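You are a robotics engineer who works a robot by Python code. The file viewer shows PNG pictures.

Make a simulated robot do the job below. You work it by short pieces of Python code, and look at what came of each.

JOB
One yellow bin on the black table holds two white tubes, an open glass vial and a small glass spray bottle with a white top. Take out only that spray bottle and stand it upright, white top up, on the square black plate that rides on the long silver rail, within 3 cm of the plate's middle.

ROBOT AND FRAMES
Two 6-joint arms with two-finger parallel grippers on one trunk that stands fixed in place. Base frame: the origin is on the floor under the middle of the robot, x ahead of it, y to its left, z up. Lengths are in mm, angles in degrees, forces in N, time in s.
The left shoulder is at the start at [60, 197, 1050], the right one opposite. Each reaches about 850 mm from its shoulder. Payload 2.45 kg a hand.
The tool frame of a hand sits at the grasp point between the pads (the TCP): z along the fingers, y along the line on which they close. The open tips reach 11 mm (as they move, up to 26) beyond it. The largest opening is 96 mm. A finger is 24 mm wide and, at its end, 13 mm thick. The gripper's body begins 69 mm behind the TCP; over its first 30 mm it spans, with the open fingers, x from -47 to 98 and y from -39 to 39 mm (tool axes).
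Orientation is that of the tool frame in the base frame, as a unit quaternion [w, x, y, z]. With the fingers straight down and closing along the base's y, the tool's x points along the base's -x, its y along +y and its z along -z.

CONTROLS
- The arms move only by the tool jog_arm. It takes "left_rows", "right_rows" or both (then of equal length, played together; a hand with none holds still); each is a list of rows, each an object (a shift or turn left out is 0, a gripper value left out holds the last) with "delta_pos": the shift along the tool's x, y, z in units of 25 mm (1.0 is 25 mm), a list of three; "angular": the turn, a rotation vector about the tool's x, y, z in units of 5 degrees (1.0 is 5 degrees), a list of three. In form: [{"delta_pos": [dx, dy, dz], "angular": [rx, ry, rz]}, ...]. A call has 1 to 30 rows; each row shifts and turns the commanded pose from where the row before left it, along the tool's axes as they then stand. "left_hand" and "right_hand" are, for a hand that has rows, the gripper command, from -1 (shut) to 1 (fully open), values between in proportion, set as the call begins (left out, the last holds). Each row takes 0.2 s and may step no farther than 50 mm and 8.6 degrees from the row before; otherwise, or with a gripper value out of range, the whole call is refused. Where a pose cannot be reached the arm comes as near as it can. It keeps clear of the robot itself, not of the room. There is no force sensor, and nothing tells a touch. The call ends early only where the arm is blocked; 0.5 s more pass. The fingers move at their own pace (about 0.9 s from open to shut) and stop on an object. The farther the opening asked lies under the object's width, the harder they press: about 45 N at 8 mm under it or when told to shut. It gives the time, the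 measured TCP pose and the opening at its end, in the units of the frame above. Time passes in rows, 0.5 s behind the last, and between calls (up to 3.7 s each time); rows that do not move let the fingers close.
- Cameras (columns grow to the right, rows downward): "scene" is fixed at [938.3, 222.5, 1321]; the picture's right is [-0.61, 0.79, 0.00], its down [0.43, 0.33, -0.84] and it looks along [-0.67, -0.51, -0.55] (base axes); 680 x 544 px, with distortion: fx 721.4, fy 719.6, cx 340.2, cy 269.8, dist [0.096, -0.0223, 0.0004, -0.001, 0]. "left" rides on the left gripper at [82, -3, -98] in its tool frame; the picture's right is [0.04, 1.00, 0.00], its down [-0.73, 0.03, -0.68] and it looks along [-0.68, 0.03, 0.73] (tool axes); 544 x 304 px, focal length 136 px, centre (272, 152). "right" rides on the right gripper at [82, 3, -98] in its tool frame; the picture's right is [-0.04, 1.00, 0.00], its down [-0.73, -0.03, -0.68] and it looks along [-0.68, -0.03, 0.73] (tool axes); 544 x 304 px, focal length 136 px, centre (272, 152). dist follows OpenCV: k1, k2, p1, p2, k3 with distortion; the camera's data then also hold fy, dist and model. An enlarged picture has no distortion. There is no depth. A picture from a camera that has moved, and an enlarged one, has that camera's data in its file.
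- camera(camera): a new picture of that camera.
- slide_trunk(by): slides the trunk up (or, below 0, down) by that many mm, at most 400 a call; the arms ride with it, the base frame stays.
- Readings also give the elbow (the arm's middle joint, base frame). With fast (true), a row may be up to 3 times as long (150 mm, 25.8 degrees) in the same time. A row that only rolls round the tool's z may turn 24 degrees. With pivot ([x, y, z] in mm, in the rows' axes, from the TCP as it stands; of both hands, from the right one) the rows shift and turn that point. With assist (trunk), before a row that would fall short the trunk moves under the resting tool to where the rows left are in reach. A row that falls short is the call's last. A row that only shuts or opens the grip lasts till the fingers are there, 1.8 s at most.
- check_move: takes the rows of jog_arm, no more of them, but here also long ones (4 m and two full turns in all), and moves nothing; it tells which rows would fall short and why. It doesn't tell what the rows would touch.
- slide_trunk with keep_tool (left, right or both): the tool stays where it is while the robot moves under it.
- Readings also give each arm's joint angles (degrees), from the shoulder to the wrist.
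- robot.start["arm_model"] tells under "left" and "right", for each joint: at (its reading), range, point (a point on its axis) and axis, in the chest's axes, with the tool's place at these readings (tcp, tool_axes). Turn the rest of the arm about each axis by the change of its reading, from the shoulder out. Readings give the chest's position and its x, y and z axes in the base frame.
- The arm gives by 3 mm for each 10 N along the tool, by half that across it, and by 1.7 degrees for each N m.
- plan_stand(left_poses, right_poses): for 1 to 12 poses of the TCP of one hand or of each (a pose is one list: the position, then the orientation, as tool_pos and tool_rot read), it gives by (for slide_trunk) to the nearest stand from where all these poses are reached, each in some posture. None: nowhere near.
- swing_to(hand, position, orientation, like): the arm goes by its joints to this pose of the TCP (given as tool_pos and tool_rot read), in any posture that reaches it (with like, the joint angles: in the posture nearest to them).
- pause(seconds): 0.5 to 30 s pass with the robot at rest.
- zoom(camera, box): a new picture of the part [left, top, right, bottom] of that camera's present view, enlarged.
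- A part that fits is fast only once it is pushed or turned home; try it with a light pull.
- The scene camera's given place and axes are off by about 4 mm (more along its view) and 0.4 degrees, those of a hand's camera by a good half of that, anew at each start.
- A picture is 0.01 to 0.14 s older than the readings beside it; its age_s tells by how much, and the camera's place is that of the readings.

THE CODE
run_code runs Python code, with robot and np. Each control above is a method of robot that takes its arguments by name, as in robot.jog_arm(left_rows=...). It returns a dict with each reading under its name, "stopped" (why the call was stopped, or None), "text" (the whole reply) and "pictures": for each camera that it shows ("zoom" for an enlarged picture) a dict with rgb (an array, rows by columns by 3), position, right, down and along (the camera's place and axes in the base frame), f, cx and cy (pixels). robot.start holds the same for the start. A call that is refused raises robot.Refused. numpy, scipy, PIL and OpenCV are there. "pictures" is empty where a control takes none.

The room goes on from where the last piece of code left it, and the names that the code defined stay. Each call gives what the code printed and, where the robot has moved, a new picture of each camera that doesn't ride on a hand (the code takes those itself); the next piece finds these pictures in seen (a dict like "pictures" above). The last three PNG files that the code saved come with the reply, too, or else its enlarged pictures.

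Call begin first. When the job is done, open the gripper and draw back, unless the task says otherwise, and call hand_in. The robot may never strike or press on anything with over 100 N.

Request:
begin()

```text
The code runs in /workdir/runs/start0.
clock: 0.0
left_tool_pos: [436.2, 50.1, 1028.9]
left_tool_rot: [0.0, 0.0, 1.0, 0.0]
left_finger_gap: 96.1
left_joint angles: [-28.9, 26.4, 0.0, 101.1, -19.5, 63.9, 39.3]
left_elbow: [218.3, 213.1, 1347.7]
right_tool_pos: [457.9, -378.8, 1059.8]
right_tool_rot: [0.0, 0.0, 1.0, 0.0]
right_finger_gap: 96.0
right_joint angles: [12.8, 15.2, 0.0, 88.4, -20.5, 72.9, -7.3]
right_elbow: [180.2, -328.4, 1336.6]
trunk travel left (down, up): [-525.0, 65.0]
chest position: [1.1, 0.7, 1048.5]
chest axes: [[1.0, 0.0004, -0.0006], [-0.0004, 1.0, 0.0], [0.0006, 0.0, 1.0]]
at 0 s; pictures: scene
```

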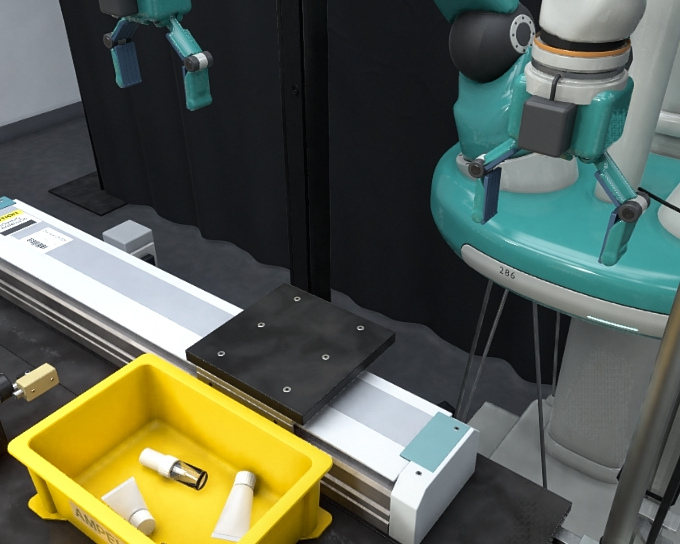

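```python
import numpy as np
from PIL import Image
print(robot.start.keys())
print(robot.start['text'] if 'text' in robot.start else '')
print(robot.start['arm_model'])
def save(p,name,s=1):
    im=Image.fromarray(np.asarray(p['rgb']).astype(np.uint8))
    if s!=1: im=im.resize((int(im.width*s),int(im.height*s)),Image.LANCZOS)
    im.save(name)
L=robot.camera(camera='left');R=robot.camera(camera='right')
save(L['pictures']['left'],'l.png',2);save(R['pictures']['right'],'r.png',2)
print({k:v for k,v in L['pictures']['left'].items() if k!='rgb'})
Z=robot.zoom(camera='scene',box=[0,340,340,544])
save(Z['pictures']['zoom'],'z.png')
print({k:v for k,v in Z['pictures']['zoom'].items() if k!='rgb'})
```

```text
dict_keys(['stopped', 'text', 'clock', 'left_tool_pos', 'left_tool_rot', 'left_finger_gap', 'left_joint angles', 'left_elbow', 'right_tool_pos', 'right_tool_rot', 'right_finger_gap', 'right_joint angles', 'right_elbow', 'trunk travel left (down, up)', 'chest position', 'chest axes', 'pictures', 'arm_model'])
clock: 0.0
left_tool_pos: [436.2, 50.1, 1028.9]
left_tool_rot: [0.0, 0.0, 1.0, 0.0]
left_finger_gap: 96.1
left_joint angles: [-28.9, 26.4, 0.0, 101.1, -19.5, 63.9, 39.3]
left_elbow: [218.3, 213.1, 1347.7]
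right_tool_pos: [457.9, -378.8, 1059.8]
right_tool_rot: [0.0, 0.0, 1.0, 0.0]
right_finger_gap: 96.0
right_joint angles: [12.8, 15.2, 0.0, 88.4, -20.5, 72.9, -7.3]
right_elbow: [180.2, -328.4, 1336.6]
trunk travel left (down, up): [-525.0, 65.0]
chest position: [1.1, 0.7, 1048.5]
chest axes: [[1.0, 0.0004, -0.0006], [-0.0004, 1.0, 0.0], [0.0006, 0.0, 1.0]]
{'left': {'at': [-28.94, 26.41, 0.0, 101.05, -19.49, 63.91, 39.32], 'range': [[-129.0, 129.0], [-84.0, 118.0], [0.0, 0.0], [2.0, 147.0], [-164.0, 164.0], [-115.0, 115.0], [-172.0, 172.0]], 'point': [[59.5, 143.0, -147.0], [59.4, 197.2, 1.5], [98.5, 207.8, 93.5], [217.4, 212.5, 298.4], [299.7, 160.4, 288.4], [434.5, 50.0, 203.2], [434.5, 49.9, 133.2]], 'axis': [[-0.0005, 0.3429, 0.9394], [0.484, 0.8221, -0.2998], [0.0, 0.0, 0.0], [0.484, 0.8221, -0.2998], [-0.6949, 0.5694, 0.4393], [0.6337, 0.7735, -0.0001], [-0.0004, 0.0005, 1.0]], 'slides': [False, False, False, False, False, False, False], 'tcp': [434.5, 49.9, -18.4], 'tool_axes': [[-1.0, 0.0001, -0.0004], [0.0001, 1.0, -0.0005], [0.0004, -0.0005, -1.0]]}, 'right': {'at': [12.83, 15.16, 0.0, 88.39, -20.45, 72.9, -7.35], 'range': [[-129.0, 129.0], [-84.0, 118.0], [0.0, 0.0], [2.0, 147.0], [-164.0, 164.0], [-115.0, 115.0], [-172.0, 172.0]], 'point': [[59.5, -143.0, -147.0], [59.4, -197.2, 1.5], [85.0, -235.9, 90.6], [178.0, -330.2, 287.1], [272.7, -354.9, 292.1], [456.5, -378.7, 235.2], [456.5, -378.7, 165.2]], 'axis': [[0.0005, 0.3429, -0.9394], [0.2219, 0.9159, 0.3344], [0.0, 0.0, 0.0], [0.2219, 0.9159, 0.3344], [0.948, -0.1225, -0.2937], [0.1283, 0.9917, 0.0005], [0.0004, 0.0004, -1.0]], 'slides': [False, False, False, False, False, False, False], 'tcp': [456.6, -378.6, 13.6], 'tool_axes': [[-1.0, 0.0004, -0.0004], [0.0004, 1.0, 0.0004], [0.0004, 0.0004, -1.0]]}}
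{'position': array([ 353.5,   45.3, 1125. ]), 'right': array([-3.960e-02,  9.992e-01,  3.000e-04]), 'down': array([0.7338, 0.0288, 0.6787]), 'along': array([ 0.6781,  0.0271, -0.7344]), 'f': 135.6, 'cx': 272.0, 'cy': 152.0, 'age_s': 0.019}
{'position': array([ 938.3,  222.5, 1321. ]), 'right': array([-0.6074,  0.7944,  0.    ]), 'down': array([ 0.4338,  0.3317, -0.8377]), 'along': array([-0.6655, -0.5089, -0.5461]), 'f': 1473.5, 'cx': 680.1, 'cy': -12.6, 'age_s': 0.073}
at 0 s; pictures: l.png, r.png, z.png
```

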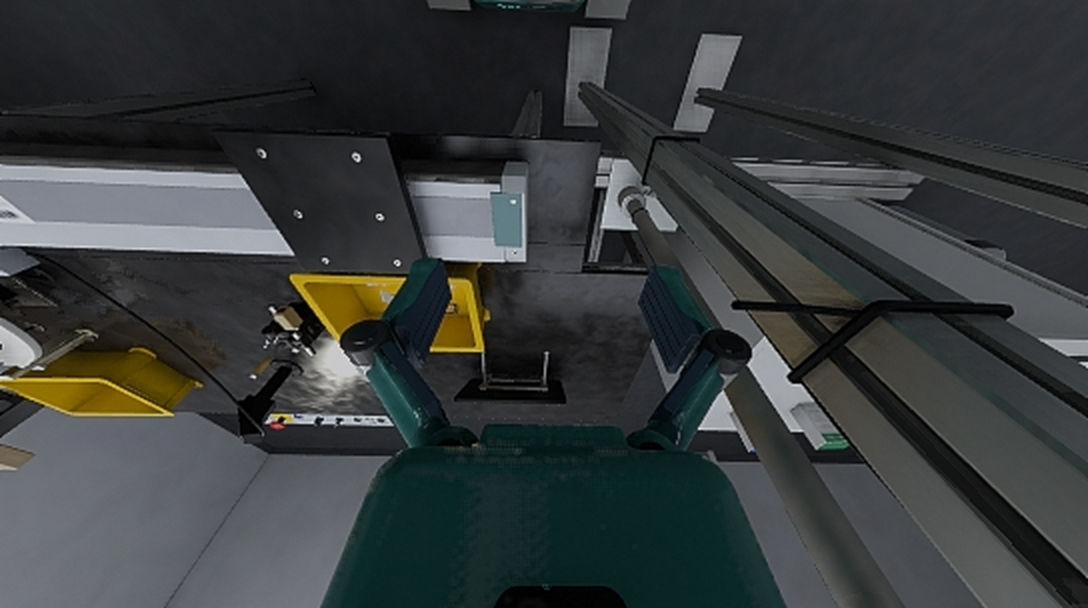

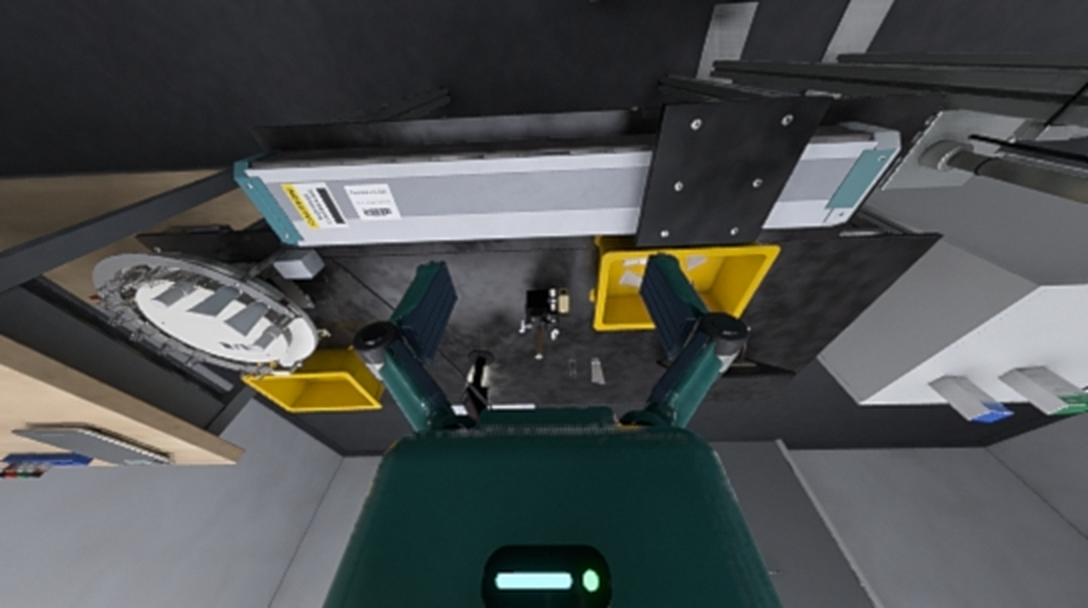

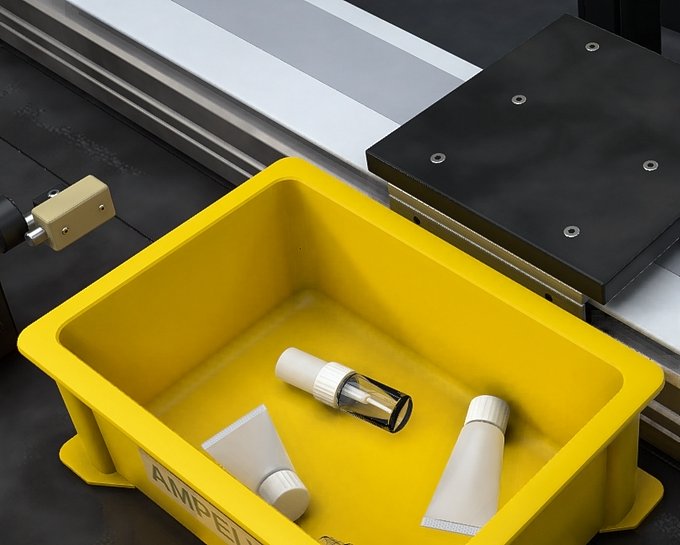

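```python
import cv2
from scipy.spatial.transform import Rotation as Rot
DIST=np.array([0.096,-0.0223,0.0004,-0.001,0])
def ray(p,u,v):
    if 'dist' in p and p['dist'] is not None:
        K=np.array([[p['f'],0,p['cx']],[0,p.get('fy',p['f']),p['cy']],[0,0,1]])
        x,y=cv2.undistortPoints(np.array([[[u,v]]],float),K,np.array(p['dist'],float))[0,0]
    else:
        x=(u-p['cx'])/p['f'];y=(v-p['cy'])/p['f']
    d=np.array(p['along'])+x*np.array(p['right'])+y*np.array(p['down'])
    return np.array(p['position'],float),d/np.linalg.norm(d)
def atz(p,u,v,z):
    o,d=ray(p,u,v);return o+d*(z-o[2])/d[2]
def tri(rs):
    A=np.zeros((3,3));b=np.zeros(3)
    for o,d in rs:
        M=np.eye(3)-np.outer(d,d);A+=M;b+=M@o
    X=np.linalg.solve(A,b)
    return X,[round(float(np.linalg.norm(np.cross(X-o,d))),1) for o,d in rs]
def proj(p,X):
    d=np.array(X,float)-np.array(p['position'])
    x=d@p['right']/(d@p['along']);y=d@p['down']/(d@p['along'])
    if 'dist' in p and p['dist'] is not None:
        K=np.array([[p['f'],0,p['cx']],[0,p.get('fy',p['f']),p['cy']],[0,0,1]])
        return cv2.projectPoints(np.array([[x,y,1.]]),np.zeros(3),np.zeros(3),K,np.array(p['dist'],float))[0][0,0]
    return np.array([p['cx']+p['f']*x,p['cy']+p['f']*y])
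def zoom(cam,box,name):
    z=robot.zoom(camera=cam,box=box)['pictures']['zoom'];save(z,name);return z
np.set_printoptions(precision=1,suppress=True)
S0=robot.start['pictures']['scene']
print({k:v for k,v in S0.items() if k!='rgb'})
zs=zoom('scene',[170,260,420,460],'zs.png')
zl=zoom('left',[95,50,275,190],'zl.png')
zr=zoom('right',[280,35,460,175],'zr.png')
for z in (zs,zl,zr):print(z['rgb'].shape,z['f'],z['cx'],z['cy'])
```

```text
{'position': array([ 938.3,  222.5, 1321. ]), 'right': array([-0.6,  0.8,  0. ]), 'down': array([ 0.4,  0.3, -0.8]), 'along': array([-0.7, -0.5, -0.5]), 'f': 721.4, 'cx': 340.2, 'cy': 269.8, 'fy': 719.6, 'dist': array([ 0.1, -0. ,  0. , -0. ,  0. ]), 'model': 'radial', 'age_s': 0.073}
(545, 680, 3) 1970.2 462.1 27.4
(304, 544, 3) 294.5 460.9 221.5
(304, 544, 3) 294.5 59.2 254.1
at 0 s; pictures: zs.png, zl.png, zr.png
```

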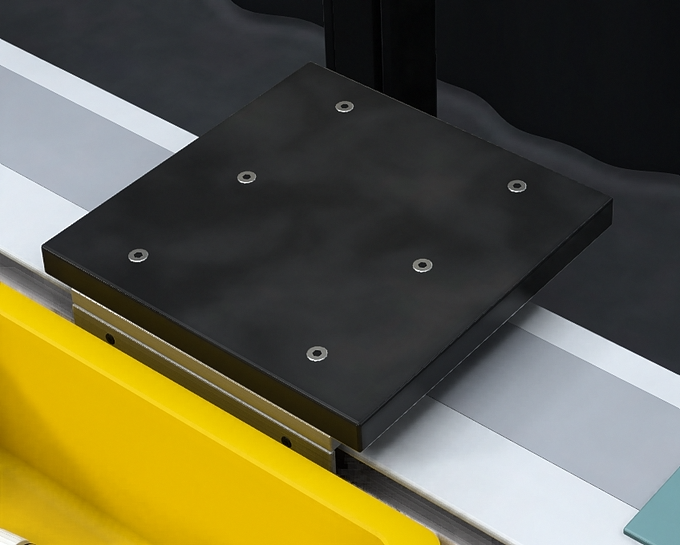

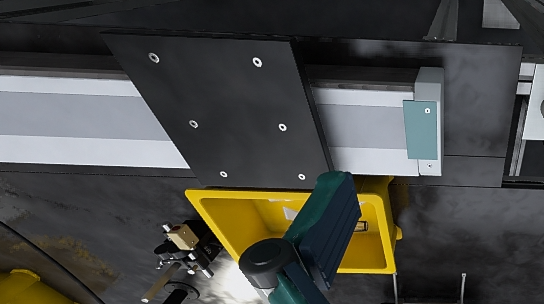

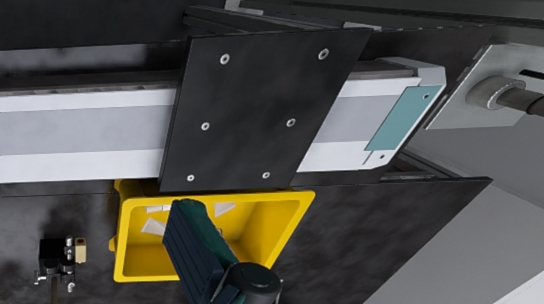

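```python
sc=[(344,106),(246,177),(138,255),(517,186),(422,265),(316.5,353)]
lc=[(154,58),(193.5,124),(223.5,174),(257,62.5),(282.5,127.5),(301.5,177)]
rc=[(224.5,59),(205.5,126),(191,178),(323.5,53.5),(291,122.5),(266.5,175)]
P=[]
for a,b,c in zip(sc,lc,rc):
    X,e=tri([ray(zs,*a),ray(zl,*b),ray(zr,*c)]);P.append(X);print(X,e, tri([ray(zl,*b),ray(zr,*c)]))
P=np.array(P);print(P.mean(0))
zp=P[:,2].mean()
for uv in [(311,63),(612,198),(359,424),(42,246)]:print(atz(zs,*uv,zp))
# bin corners
print('bin')
print(tri([ray(S0,146,353),ray(zl,186,190)]))
print(tri([ray(S0,331,459),ray(zr,313,192)]))
print(tri([ray(S0,9,446),ray(zr,115,281)]))
print(tri([ray(zl,395,273),ray(zr,270,270)]))
```

```text
[ 433.1 -224.5  839.2] [3.5, 3.8, 1.0] (array([ 433.9, -223.2,  835.2]), [0.9, 0.9])
[ 493.3 -224.2  839. ] [3.3, 3.5, 1.5] (array([ 494.4, -222.9,  835.4]), [1.2, 1.2])
[ 553.6 -223.8  839. ] [3.3, 3.2, 1.6] (array([ 554.9, -222.5,  835.8]), [1.1, 1.1])
[ 432.7 -135.3  838.8] [3.1, 3.7, 1.6] (array([ 433.7, -133.8,  834.9]), [1.3, 1.3])
[ 493.2 -135.1  838.8] [3.1, 3.6, 1.7] (array([ 494.6, -133.5,  835.1]), [1.3, 1.3])
[ 553.5 -134.9  839. ] [2.9, 3.3, 1.9] (array([ 555. , -133.3,  835.8]), [1.5, 1.5])
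[ 493.2 -179.7  839. ]
[ 413.5 -261.7  839. ]
[ 413.  -104.5  839. ]
[ 569.8 -103.7  839. ]
[ 570.3 -261.4  839. ]
bin
(array([ 591.2, -297.1,  826.5]), [4.3, 4.3])
(array([585.6, -57.1, 826. ]), [0.3, 0.3])
(array([ 745.9, -296.4,  826.7]), [1.2, 1.2])
(array([734.7, -45.9, 829.2]), [6.3, 6.3])
at 0 s; pictures: none, as the robot has not moved
```

```python
state={}
def upd(r):
    for k,v in r.items():
        if k not in('pictures','text'):state[k]=v
    return r
upd(robot.start)
def q2R(q):return Rot.from_quat([q[1],q[2],q[3],q[0]])
def R2q(R):
    q=R.as_quat();return [float(q[3]),float(q[0]),float(q[1]),float(q[2])]
def pose(h='right'):return np.array(state[h+'_tool_pos'],float),q2R(state[h+'_tool_rot'])
def mkrows(p0,R0,p1,R1,step=25,ast=5):
    p1=np.array(p1,float)
    rv=(R0.inv()*R1).as_rotvec()
    n=int(max(1,np.ceil(np.linalg.norm(p1-p0)/step),np.ceil(np.degrees(np.linalg.norm(rv))/ast)))
    rows=[];R=R0
    for i in range(n):
        d=R.inv().apply((p1-p0)/n)
        rows.append({'delta_pos':[float(x) for x in d/25],'angular':[float(x) for x in np.degrees(rv)/n/5]})
        R=R*Rot.from_rotvec(rv/n)
    return rows
def show(h='right'):
    p,R=pose(h);M=R.as_matrix()
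    print('t',state.get('clock'),'stopped',state.get('stopped'),'pos',p,'gap',state[h+'_finger_gap'],'J',state[h+'_joint angles'],'elbow',state[h+'_elbow'],'chest',state['chest position'])
    print('  x',np.round(M[:,0],3).tolist(),'y',np.round(M[:,1],3).tolist(),'z',np.round(M[:,2],3).tolist())
def move(p1,R1=None,h='right',step=25,ast=5,grip=None):
    p0,R0=pose(h)
    if R1 is None:R1=R0
    rows=mkrows(p0,R0,p1,R1,step,ast)
    for i in range(0,len(rows),30):
        kw={h+'_rows':rows[i:i+30]}
        if grip is not None:kw[h+'_hand']=grip
        r=upd(robot.jog_arm(**kw))
        if r['stopped']:print(r['text']);break
    show(h);return r
def check(p1,R1=None,h='right',step=25,ast=5):
    p0,R0=pose(h)
    if R1 is None:R1=R0
    rows=mkrows(p0,R0,p1,R1,step,ast)
    return robot.check_move(**{h+'_rows':rows})['text']
print(check([600,-190,1000]))
r=move([600,-190,1000])
print(r['text'])
R1=robot.camera(camera='right')['pictures']['right'];save(R1,'r.png',2)
zr1=zoom('right',[182,60,362,170],'zr.png')
```

```text
every row is in reach
t 3.2 stopped None pos [ 598.8 -189.6 1001.9] gap 96.0 J [-7.0, 44.5, 0.0, 62.7, -20.5, 76.2, 12.6] elbow [317.6, -240.9, 1263.7] chest [1.3, 0.7, 1048.5]
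  x [-1.0, 0.0, 0.002] y [0.0, 1.0, 0.0] z [-0.002, 0.0, -1.0]
clock: 3.2
left_tool_pos: [435.9, 50.1, 1026.9]
left_tool_rot: [-0.001, 0.0, 1.0, 0.0]
left_finger_gap: 96.1
left_joint angles: [-28.9, 26.4, 0.0, 101.1, -19.5, 63.8, 39.3]
left_elbow: [218.3, 213.1, 1347.7]
right_tool_pos: [598.8, -189.6, 1001.9]
right_tool_rot: [-0.001, 0.0, 1.0, 0.0]
right_finger_gap: 96.0
right_joint angles: [-7.0, 44.5, 0.0, 62.7, -20.5, 76.2, 12.6]
right_elbow: [317.6, -240.9, 1263.7]
right joints allow a turn about the tool's z of: [160.0, -180.0]
trunk travel left (down, up): [-525.0, 65.0]
chest position: [1.3, 0.7, 1048.5]
chest axes: [[1.0, 0.0003, -0.0007], [-0.0003, 1.0, 0.0], [0.0007, 0.0, 1.0]]
at 3 s; pictures: scene, r.png, zr.png
```

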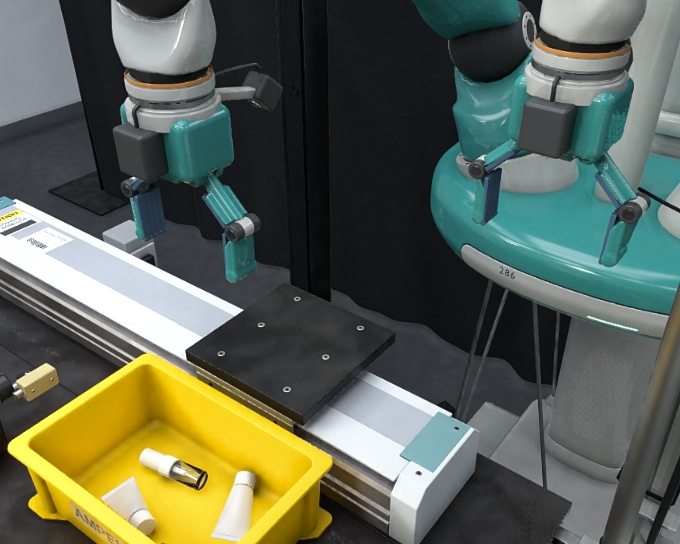

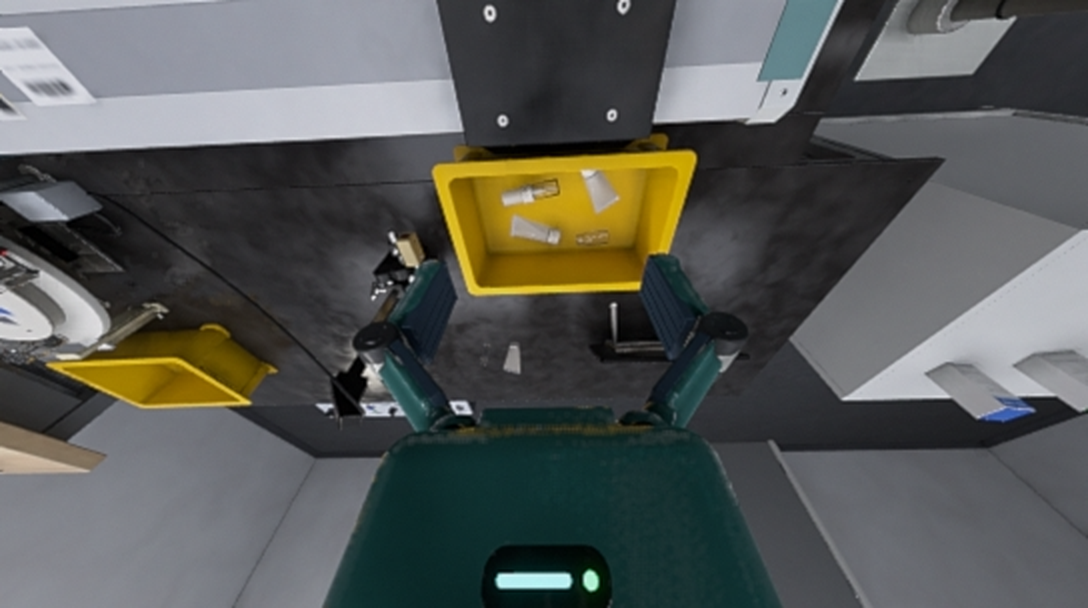

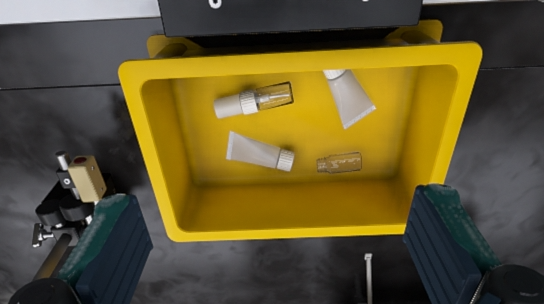

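```python
r=move([690,-190,930])
R2=robot.camera(camera='right')['pictures']['right'];save(R2,'r.png',2)
zr2=zoom('right',[220,35,320,95],'zr.png')
zs2=zoom('scene',[115,420,235,516],'zs.png')
```

```text
t 4.7 stopped None pos [ 673.5 -190.   943.5] gap 96.0 J [-4.4, 72.9, 0.0, 15.7, -20.0, 92.9, 3.6] elbow [386.3, -195.6, 1119.9] chest [0.6, 0.0, 1049.8]
  x [-1.0, -0.0, 0.002] y [0.0, 1.0, 0.002] z [-0.002, 0.002, -1.0]
at 5 s; pictures: scene, r.png, zr.png, zs.png
```

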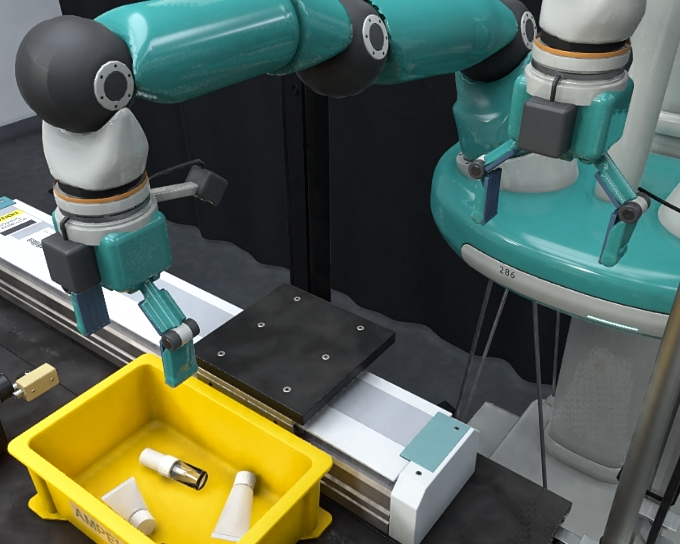

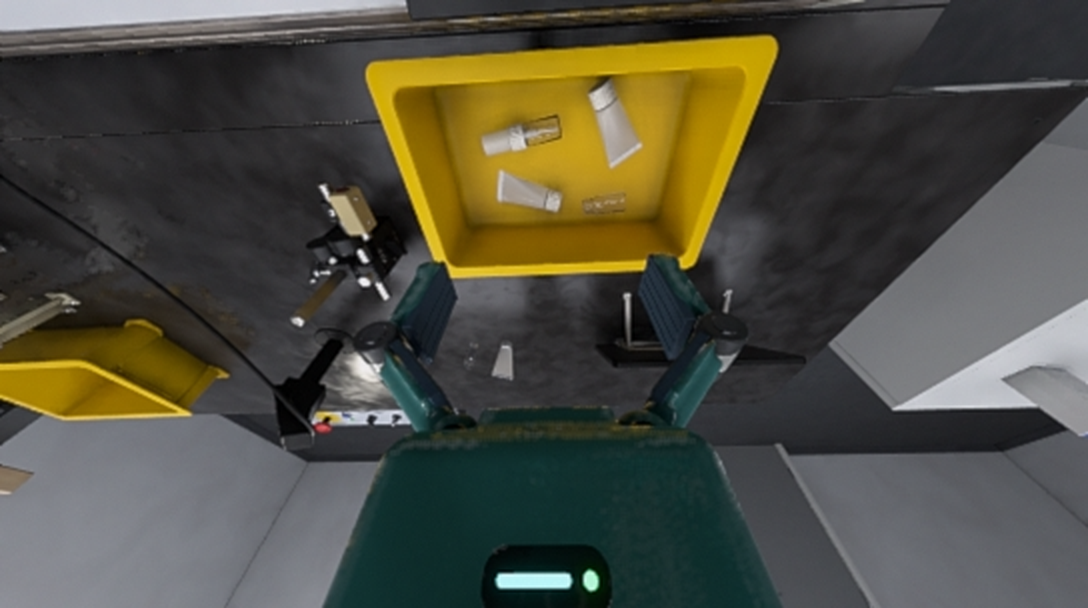

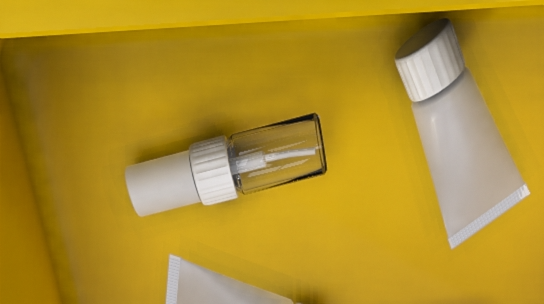

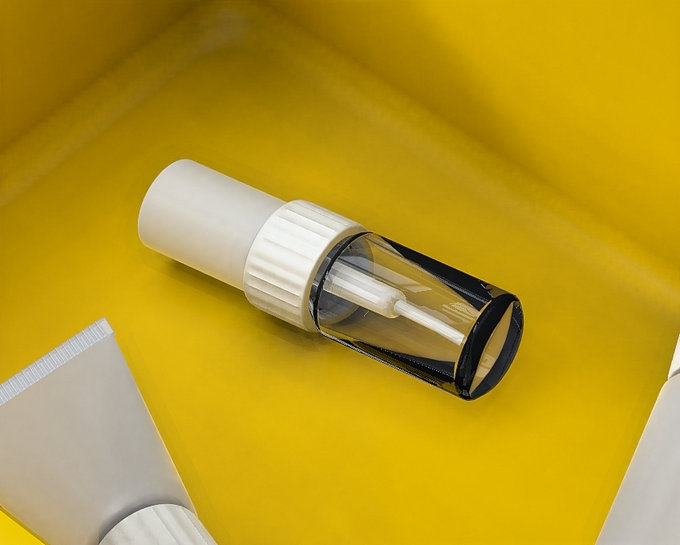

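```python
print(r['text'])
top=tri([ray(zs2,168,204),ray(zr2,132,191),ray(zr1,217,108)]);print('top',top)
bot=tri([ray(zs2,492,347),ray(zr2,322,144),ray(zr1,291,93)]);print('bot',bot)
print(tri([ray(zs2,168,204),ray(zr2,132,191)]),tri([ray(zs2,492,347),ray(zr2,322,144)]))
ax=top[0]-bot[0];print(ax,np.linalg.norm(ax),np.degrees(np.arctan2(ax[1],ax[0])))
print('tube corner',tri([ray(zs2,105,319),ray(zr2,170,255),ray(zr1,230,131)]))
zb=(top[0][2]+bot[0][2])/2
for n,uv in dict(g1=(229,135),g2=(241,194),g3=(315,113),g4=(326,172),c1=(190,146),c2=(203,205),t1=(126,167),t2=(139,216)).items():print(n,atz(zr2,*uv,zb))
print('rim outer',[atz(R2,u/2,v/2,826) for u,v in [(364,62),(781,34),(692,267),(450,279)]])
print('rim inner',[atz(R2,u/2,v/2,826) for u,v in [(393,88),(748,66),(680,256),(456,264)]])
print('floor',[atz(R2,u/2,v/2,zb-10) for u,v in [(470,226),(658,220),(434,86),(692,72)]])
print('tubeA',[atz(R2,u/2,v/2,zb) for u,v in [(500,170),(498,201),(562,193),(557,212)]])
print('tubeB',[atz(R2,u/2,v/2,zb) for u,v in [(588,92),(610,79),(641,146),(611,167)]])
print('vial',[atz(R2,u/2,v/2,zb) for u,v in [(583,206),(626,202)]])
# plate screws in R1
print([atz(R1,u/2,v/2,837) for u,v in [(490,13),(623,6),(503,120.5),(612,115)]])
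```

```text
clock: 4.7
left_tool_pos: [435.8, 50.1, 1027.0]
left_tool_rot: [-0.001, 0.0, 1.0, 0.0]
left_finger_gap: 96.1
left_joint angles: [-28.9, 26.5, 0.0, 101.2, -19.5, 63.7, 39.3]
left_elbow: [218.3, 213.1, 1347.7]
right_tool_pos: [673.5, -190.0, 943.5]
right_tool_rot: [-0.001, 0.0, 1.0, 0.001]
right_finger_gap: 96.0
right_joint angles: [-4.4, 72.9, 0.0, 15.7, -20.0, 92.9, 3.6]
right_elbow: [386.3, -195.6, 1119.9]
right hand out of reach, approached as far as the arm can: row 5 (row 5: the arm is stretched; short by 23.0 mm and 0.0 degrees)
right joints allow a turn about the tool's z of: [170.0, -170.0]
trunk travel left (down, up): [-525.0, 65.0]
chest position: [0.6, 0.0, 1049.8]
chest axes: [[1.0, 0.0003, -0.0005], [-0.0003, 1.0, 0.0], [0.0005, 0.0, 1.0]]
top (array([ 649.5, -240.8,  764. ]), [3.2, 0.8, 2.9])
bot (array([ 637.8, -172.9,  764.8]), [1.7, 0.7, 1.6])
(array([ 650.7, -241.1,  765.7]), [1.8, 1.8]) (array([ 638.6, -172.9,  765.9]), [1.0, 1.0])
[ 11.7 -67.9  -0.8] 68.95680426330198 -80.21774049845064
tube corner (array([ 672.2, -231.2,  761.7]), [2.9, 1.1, 2.2])
g1 [ 634.3 -203.9  764.4]
g2 [ 652.2 -201.2  764.4]
g3 [ 629.2 -174.5  764.4]
g4 [ 646.5 -170.8  764.4]
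c1 [ 636.9 -217.5  764.4]
c2 [ 655.2 -215.2  764.4]
t1 [ 642.3 -240.7  764.4]
t2 [ 657.8 -239.   764.4]
rim outer [array([ 590.4, -291.1,  826. ]), array([588. , -49.9, 826. ]), array([747.4, -47.6, 826. ]), array([ 752.4, -284.4,  826. ])]
rim inner [array([ 603., -279.,  826.]), array([601.2, -62.1, 826. ]), array([734.4, -62.9, 826. ]), array([ 734.9, -273.7,  826. ])]
floor [array([ 731.8, -274. ,  754.4]), array([733. , -61.6, 754.4]), array([ 607. , -275.9,  754.4]), array([606.4, -65.1, 754.4])]
tubeA [array([ 670.9, -229.3,  764.4]), array([ 700.6, -235.8,  764.4]), array([ 695. , -169.9,  764.4]), array([ 714.8, -175.1,  764.4])]
tubeB [array([ 615.1, -149.4,  764.4]), array([ 607.6, -132.6,  764.4]), array([655.8, -98.6, 764.4]), array([ 672.5, -123.5,  764.4])]
vial [array([ 709.3, -147.9,  764.4]), array([ 706.9, -103.7,  764.4])]
[array([ 495.5, -219. ,  837. ]), array([ 496. , -130.8,  837. ]), array([ 555.7, -219. ,  837. ]), array([ 555.6, -130.4,  837. ])]
at 5 s; pictures: none, as the robot has not moved
```

```python
from scipy.optimize import least_squares
AM=robot.start['arm_model']['right']
idx=[0,1,3,4,5,6]
RNG=np.array(AM['range'])[idx]
def fk(J6,chest=None,pts=False):
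    if chest is None:chest=np.array(state['chest position'])
    J=np.zeros(7);J[idx]=J6
    R=np.eye(3);t=np.zeros(3);PP=[]
    for i in range(7):
        p=np.array(AM['point'][i]);PP.append(R@p+t+chest)
        if i==2:continue
        a=np.array(AM['axis'][i]);a=a/np.linalg.norm(a)
        Ri=Rot.from_rotvec(a*np.radians(J[i]-AM['at'][i])).as_matrix()
        t=t+R@(p-Ri@p);R=R@Ri
    T=R@np.array(AM['tcp'])+t+chest
    M=R@np.array(AM['tool_axes']).T
    return (T,M,PP) if pts else (T,M)
print(fk(np.array(state['right_joint angles'])[idx]))
def ik(p,R,J0,chest=None):
    M1=R.as_matrix()
    def f(J):
        T,M=fk(J,chest);return np.r_[T-p,200*Rot.from_matrix(M.T@M1).as_rotvec()]
    s=least_squares(f,np.clip(J0,RNG[:,0]+.1,RNG[:,1]-.1),bounds=(RNG[:,0],RNG[:,1]),max_nfev=60)
    return s.x,np.linalg.norm(s.fun)
def frame(x,z):
    z=np.array(z,float);z/=np.linalg.norm(z);x=np.array(x,float);x-=z*(x@z);x/=np.linalg.norm(x)
    return Rot.from_matrix(np.c_[x,np.cross(z,x),z])
u=np.array([0.17,-0.985,0]);u/=np.linalg.norm(u)
UP=np.array([0,0,1.])
def Rpick(th,s=1):
    t=np.radians(th);return frame(s*u,-UP*np.cos(t)-u*np.sin(t))
def Rplace(th,yaw,s=1):
    t=np.radians(th);y=np.radians(yaw);return frame(s*UP,np.array([np.cos(y)*np.cos(t),np.sin(y)*np.cos(t),-np.sin(t)]))
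Jc=np.array(state['right_joint angles'])[idx]
for s in (1,-1):
    R=Rpick(15,s);print('pick',s,ik(np.array([642,-200,782.]),R,Jc))
rng=np.random.default_rng(0)
for s in (1,-1):
  for yaw in (-90,-60,-30,0,30,60,90,120):
    R=Rplace(15,yaw,s);p=np.array([493,-179,865.])-18*R.as_matrix()[:,2]
    sols=[]
    for J0 in ([0,60,100,-20,-60,0],[0,60,100,70,80,100],[0,60,100,-100,80,-100],[30,60,100,150,60,0],[30,60,100,-100,80,100],[0,60,100,70,-80,-100],[0,60,100,70,80,-100]):
        J,e=ik(p,R,np.array(J0,float))
        if e<1 and not any(np.abs(J-k).max()<2 for k in sols):sols.append(J)
    print(s,yaw,[np.round(k).astype(int).tolist() for k in sols])
```

```text
(array([ 672.6, -189.5,  946.7]), array([[-1., -0., -0.],
       [-0.,  1.,  0.],
       [ 0.,  0., -1.]]))
pick 1 (array([   7.2,   71.5,   46.9,   -6.2,   63.6, -103.7]), np.float64(2.61183894408684e-13))
pick -1 (array([ 7.2, 71.5, 47. , -6.2, 63.6, 76.3]), np.float64(4.0484717980671107e-13))
1 -90 [[-24, 76, 82, -69, 104, -21]]
1 -60 [[-27, 68, 113, -92, 93, -9], [-27, 68, 113, 88, -92, 171]]
1 -30 [[-20, 64, 137, -127, 98, -1]]
1 0 []
1 30 [[30, 47, 140, -51, -70, 155], [30, 47, 140, 129, 70, -25]]
1 60 [[34, 46, 117, 80, 59, 8], [34, 46, 117, -100, -59, -172]]
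1 90 [[29, 55, 87, 47, 78, 33], [29, 55, 87, -133, -78, -147]]
1 120 [[21, 72, 51, 30, 108, 41], [21, 72, 51, -150, -108, -139]]
-1 -90 [[-24, 76, 82, 111, -104, -21], [-24, 76, 82, -69, 103, 159]]
-1 -60 [[-27, 68, 113, 88, -93, -9], [-27, 68, 113, -92, 93, 171]]
-1 -30 [[-20, 64, 137, 53, -98, -1]]
-1 0 []
-1 30 [[30, 47, 140, -51, -70, -25], [30, 47, 140, 129, 70, 155]]
-1 60 [[34, 46, 117, -100, -59, 8], [34, 46, 117, 80, 59, -172]]
-1 90 [[29, 55, 87, -133, -78, 33], [29, 55, 87, 47, 78, -147]]
-1 120 [[21, 72, 50, -150, -108, 41], [21, 72, 50, 30, 108, -139]]
at 5 s; pictures: none, as the robot has not moved
```

```python
Rl=frame([0.5,0.87,0],[0,0,-1])
print(check([540,-230,1000],Rl,ast=8))
r=move([540,-230,1000],Rl,ast=8,grip=-0.2)
R3=robot.camera(camera='right')['pictures']['right'];save(R3,'r.png',2)
for d in (800,1000,1200,1500):
    o,dd=ray(S0,310,270);X=o+dd*d/np.linalg.norm(dd[:2]);print(d,X,proj(R3,X)*2)
```

```text
every row is in reach
t 8.1 stopped None pos [ 538.2 -229.2  999.8] gap 38.7 J [-3.4, 31.6, 0.0, 84.2, -21.7, 66.8, 132.4] elbow [263.7, -276.4, 1302.7] chest [0.7, 0.0, 1049.7]
  x [0.5, 0.866, 0.002] y [0.866, -0.5, -0.003] z [-0.002, 0.003, -1.0]
800 [ 327.8 -294.6  799.9] [445.7 290.7]
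1000 [ 175.2 -423.8  669.6] [455.2 318.5]
1200 [  22.6 -553.1  539.3] [459.6 331.4]
1500 [-206.3 -747.   343.9] [463.  341.5]
at 8 s; pictures: scene, r.png
```

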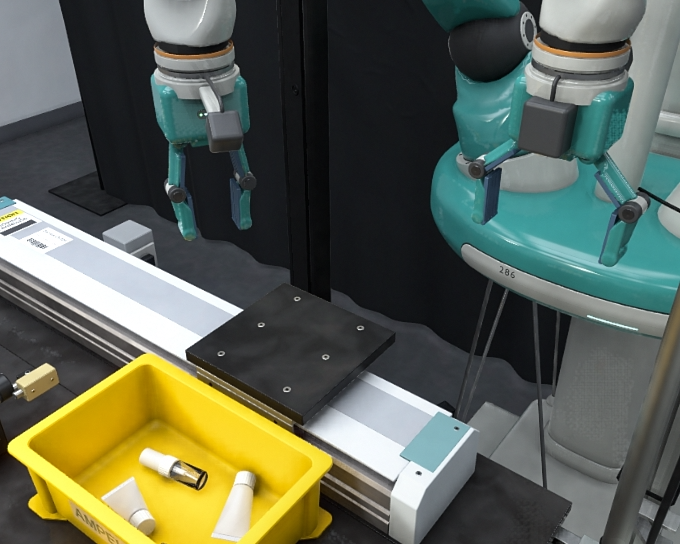

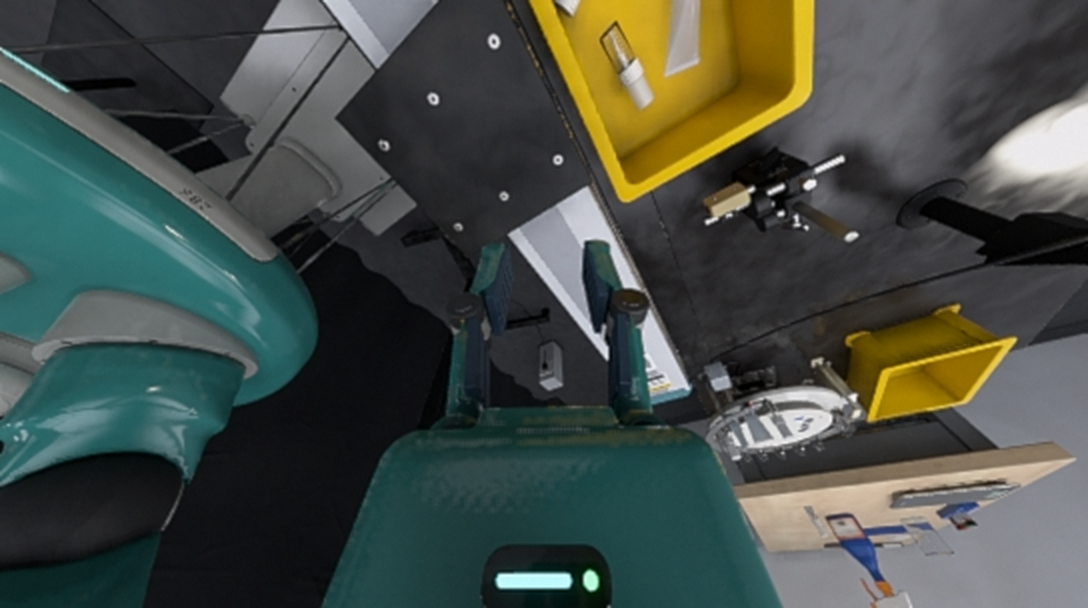

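```python
z=robot.zoom(camera='right',box=[170,100,290,220])['pictures']['zoom'];zpost=z
g=(255*(np.asarray(z['rgb'])/255.)**0.45).astype(np.uint8);Image.fromarray(g).resize((g.shape[1]*2,g.shape[0]*2),Image.LANCZOS).save('a.png')
print(g.shape)
g=(255*(np.asarray(seen['scene']['rgb'])/255.)**0.45).astype(np.uint8);Image.fromarray(g).save('b.png')
zg=zoom('scene',[110,30,310,250],'zg.png')
print(atz(R3,210,118,0))
```

```text
(304, 544, 3)
[-208.2 -368.9    0. ]
at 8 s; pictures: a.png, b.png, zg.png
```

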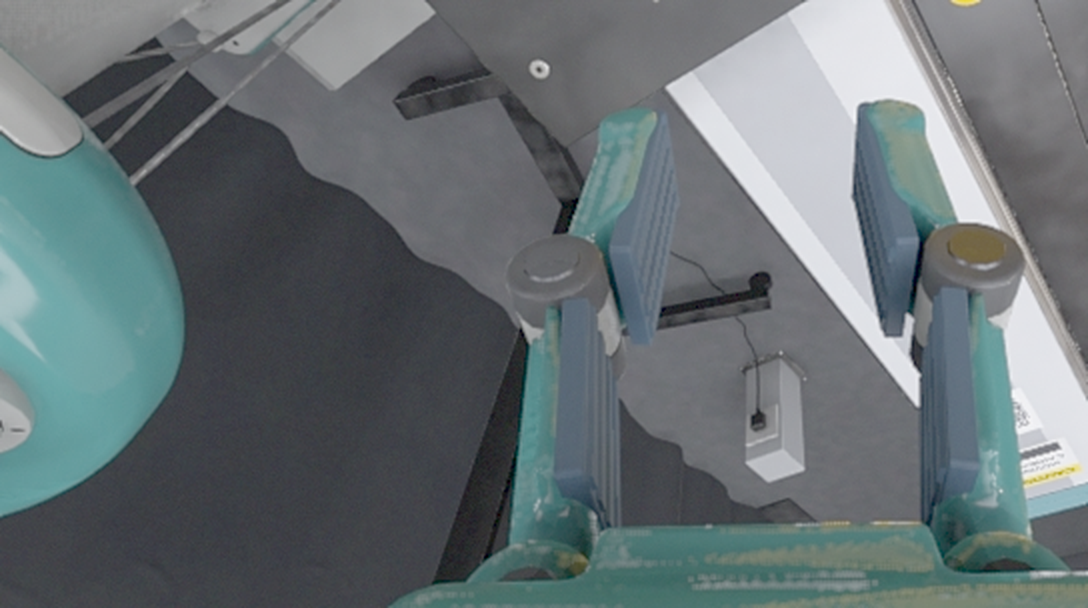

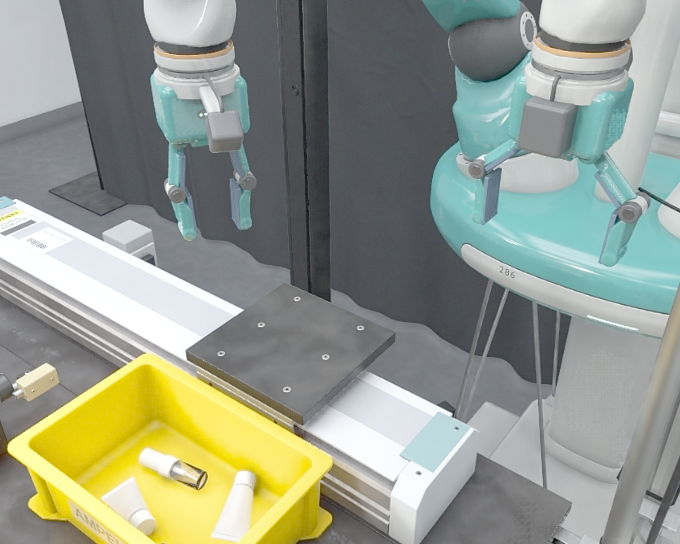

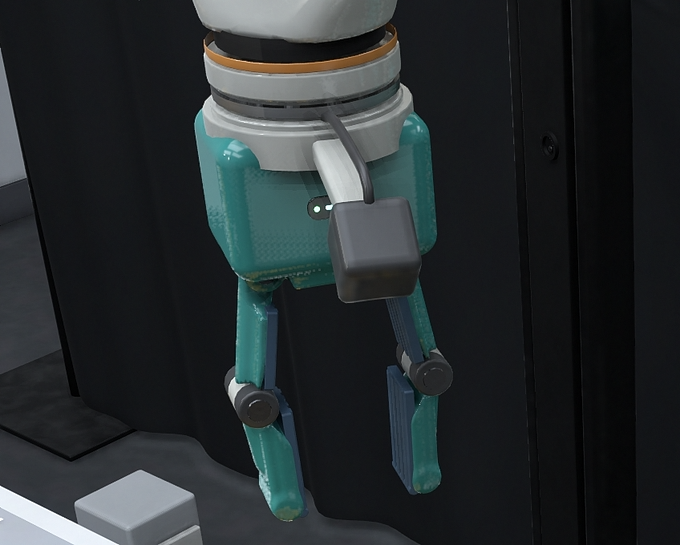

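```python
def intool(p,u_,v_,xt,h='right',ps=None):
    P0,R0=ps or pose(h);o,d=ray(p,u_,v_);o=R0.inv().apply(o-P0);d=R0.inv().apply(d)
    return o+d*(xt-o[0])/d[0]
for n,uv,xt in [('tipL',(289,521),12),('tipR',(425,493),12),('tipL out',(272,508),12),('tipR out',(441,480),12),('padL',(306,508),12),('padR',(411,486),12),('knL',(258,409),16),('knR',(433,377),16),('knR out',(453,377),16),('knL out',(237,408),16)]:
    print(n,intool(zg,*uv,xt))
print('bottle from R3',tri([ray(zs2,168,204),ray(zr2,132,191),ray(R3,646/2,102/2)]),tri([ray(zs2,492,347),ray(zr2,322,144),ray(R3,609/2,31/2)]))
Rp0=Rpick(10)
# turn back in two parts so the roll goes the right way round
r=move([570,-210,980],frame([-1,0,0],[0,0,-1]),ast=8)
p=np.array([642,-197,764.5])-Rp0.as_matrix()[:,2]*125
print(p,check(p,Rp0,ast=8))
```

```text
tipL [12.  28.2 18.3]
tipR [ 12.  -23.6  18. ]
tipL out [12.  33.7 11.5]
tipR out [ 12.  -30.2  13.9]
padL [12.  21.4 14.3]
padR [ 12.  -18.5  13.9]
knL [ 16.   34.3 -31. ]
knR [ 16.  -29.3 -31.1]
knR out [ 16.  -36.8 -29.7]
knL out [ 16.   41.4 -32.8]
bottle from R3 (array([ 649.6, -242.1,  764.1]), [2.1, 2.0, 1.7]) (array([ 637.7, -174.4,  764.3]), [0.8, 2.3, 2.1])
t 11.6 stopped None pos [ 570.4 -212.   980.2] gap 38.7 J [-4.6, 38.9, 0.0, 76.3, -22.1, 67.9, 13.2] elbow [295.9, -262.0, 1280.5] chest [0.8, 0.0, 1049.7]
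  x [-1.0, -0.006, 0.0] y [-0.006, 1.0, -0.006] z [0.0, -0.006, -1.0]
[ 645.7 -218.4  887.6] every row is in reach
at 12 s; pictures: scene
```

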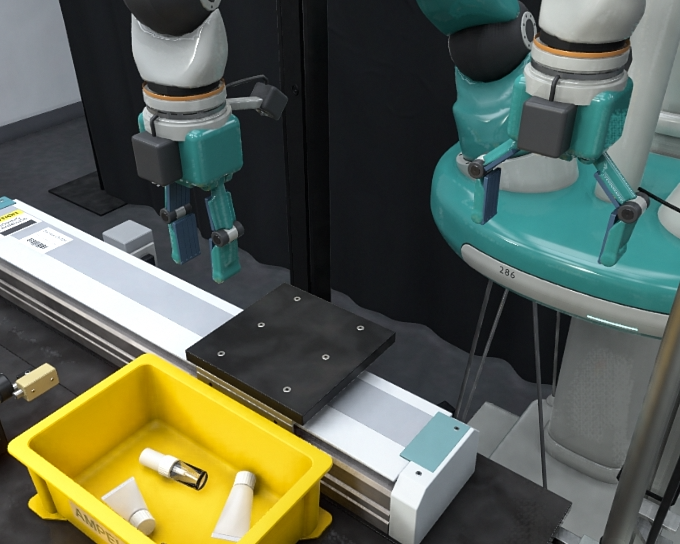

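```python
r=move(p,Rp0,ast=7,grip=-0.35)
R4=robot.camera(camera='right')['pictures']['right'];save(R4,'r.png',2)
zr4=zoom('right',[212,45,332,165],'zr.png')
zs4=zoom('scene',[0,250,330,514],'zs.png')
```

```text
t 15.0 stopped None pos [ 645.4 -217.9  888. ] gap 31.7 J [3.5, 61.5, 0.0, 46.6, -10.6, 73.4, -99.8] elbow [372.1, -260.1, 1164.3] chest [1.0, 0.1, 1049.7]
  x [0.167, -0.97, -0.175] y [-0.985, -0.17, 0.002] z [-0.032, 0.173, -0.984]
at 15 s; pictures: scene, r.png, zr.png, zs.png
```

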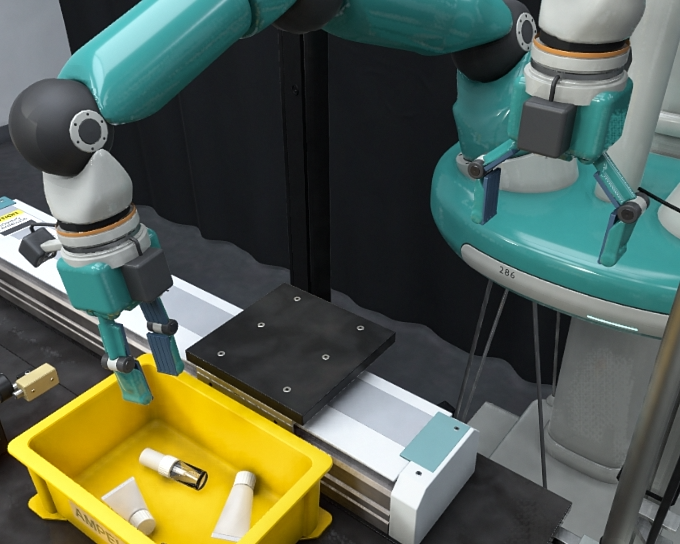

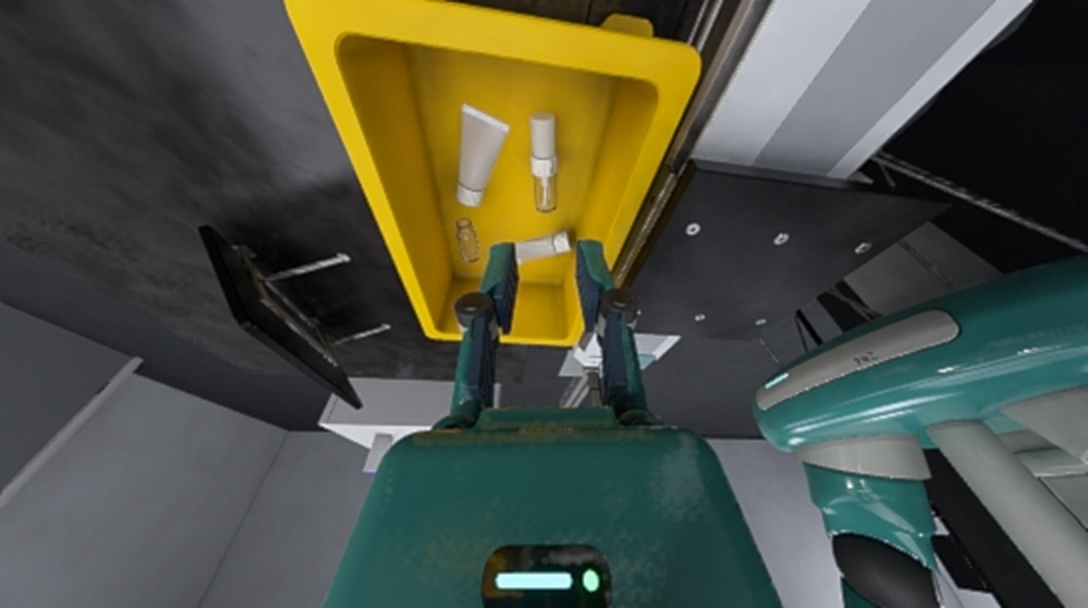

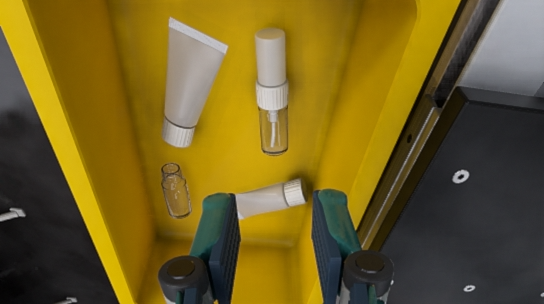

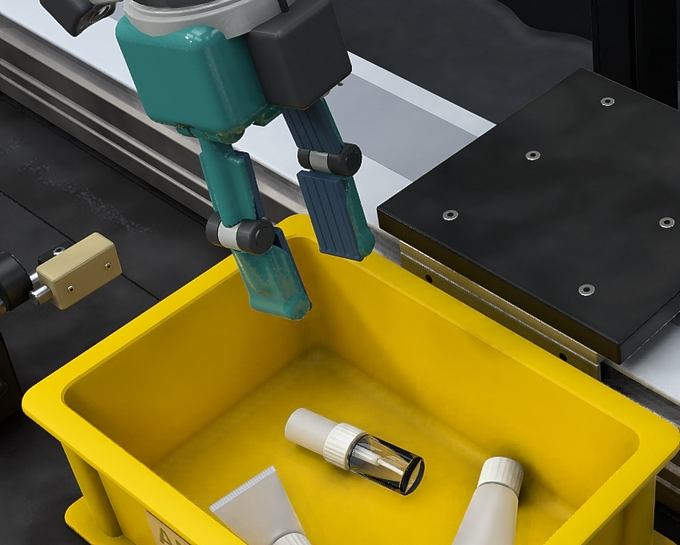

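```python
zb4=zoom('right',[226,50,318,112],'zr.png')
zk4=zoom('right',[218,110,328,172],'zk.png')
zf4=zoom('scene',[85,305,205,410],'zs.png')
print('gold',tri([ray(S0,42,370),ray(R3,728/2,196/2),ray(R2,350/2,205/2)]))
print('rim inner near',[atz(R4,u_/2,v_/2,826) for u_,v_ in [(660,95),(625,190),(605,245)]])
print('rim inner corner', tri([ray(R4,657/2,83/2),ray(R2,395/2,90/2),ray(R3,621/2,163/2)]))
print('rim outer corner', tri([ray(R4,697/2,47/2),ray(R2,369/2,64/2),ray(R3,625/2,201/2)]))
```

```text
gold (array([ 675.5, -340.8,  838.3]), [7.7, 3.3, 6.0])
rim inner near [array([ 601.8, -279.8,  826. ]), array([ 600.7, -235.3,  826. ]), array([ 599.6, -194.9,  826. ])]
rim inner corner (array([ 602.3, -277.1,  809.3]), [4.6, 8.0, 10.9])
rim outer corner (array([ 591.6, -295.4,  819.1]), [0.2, 3.1, 3.0])
at 15 s; pictures: zr.png, zk.png, zs.png
```

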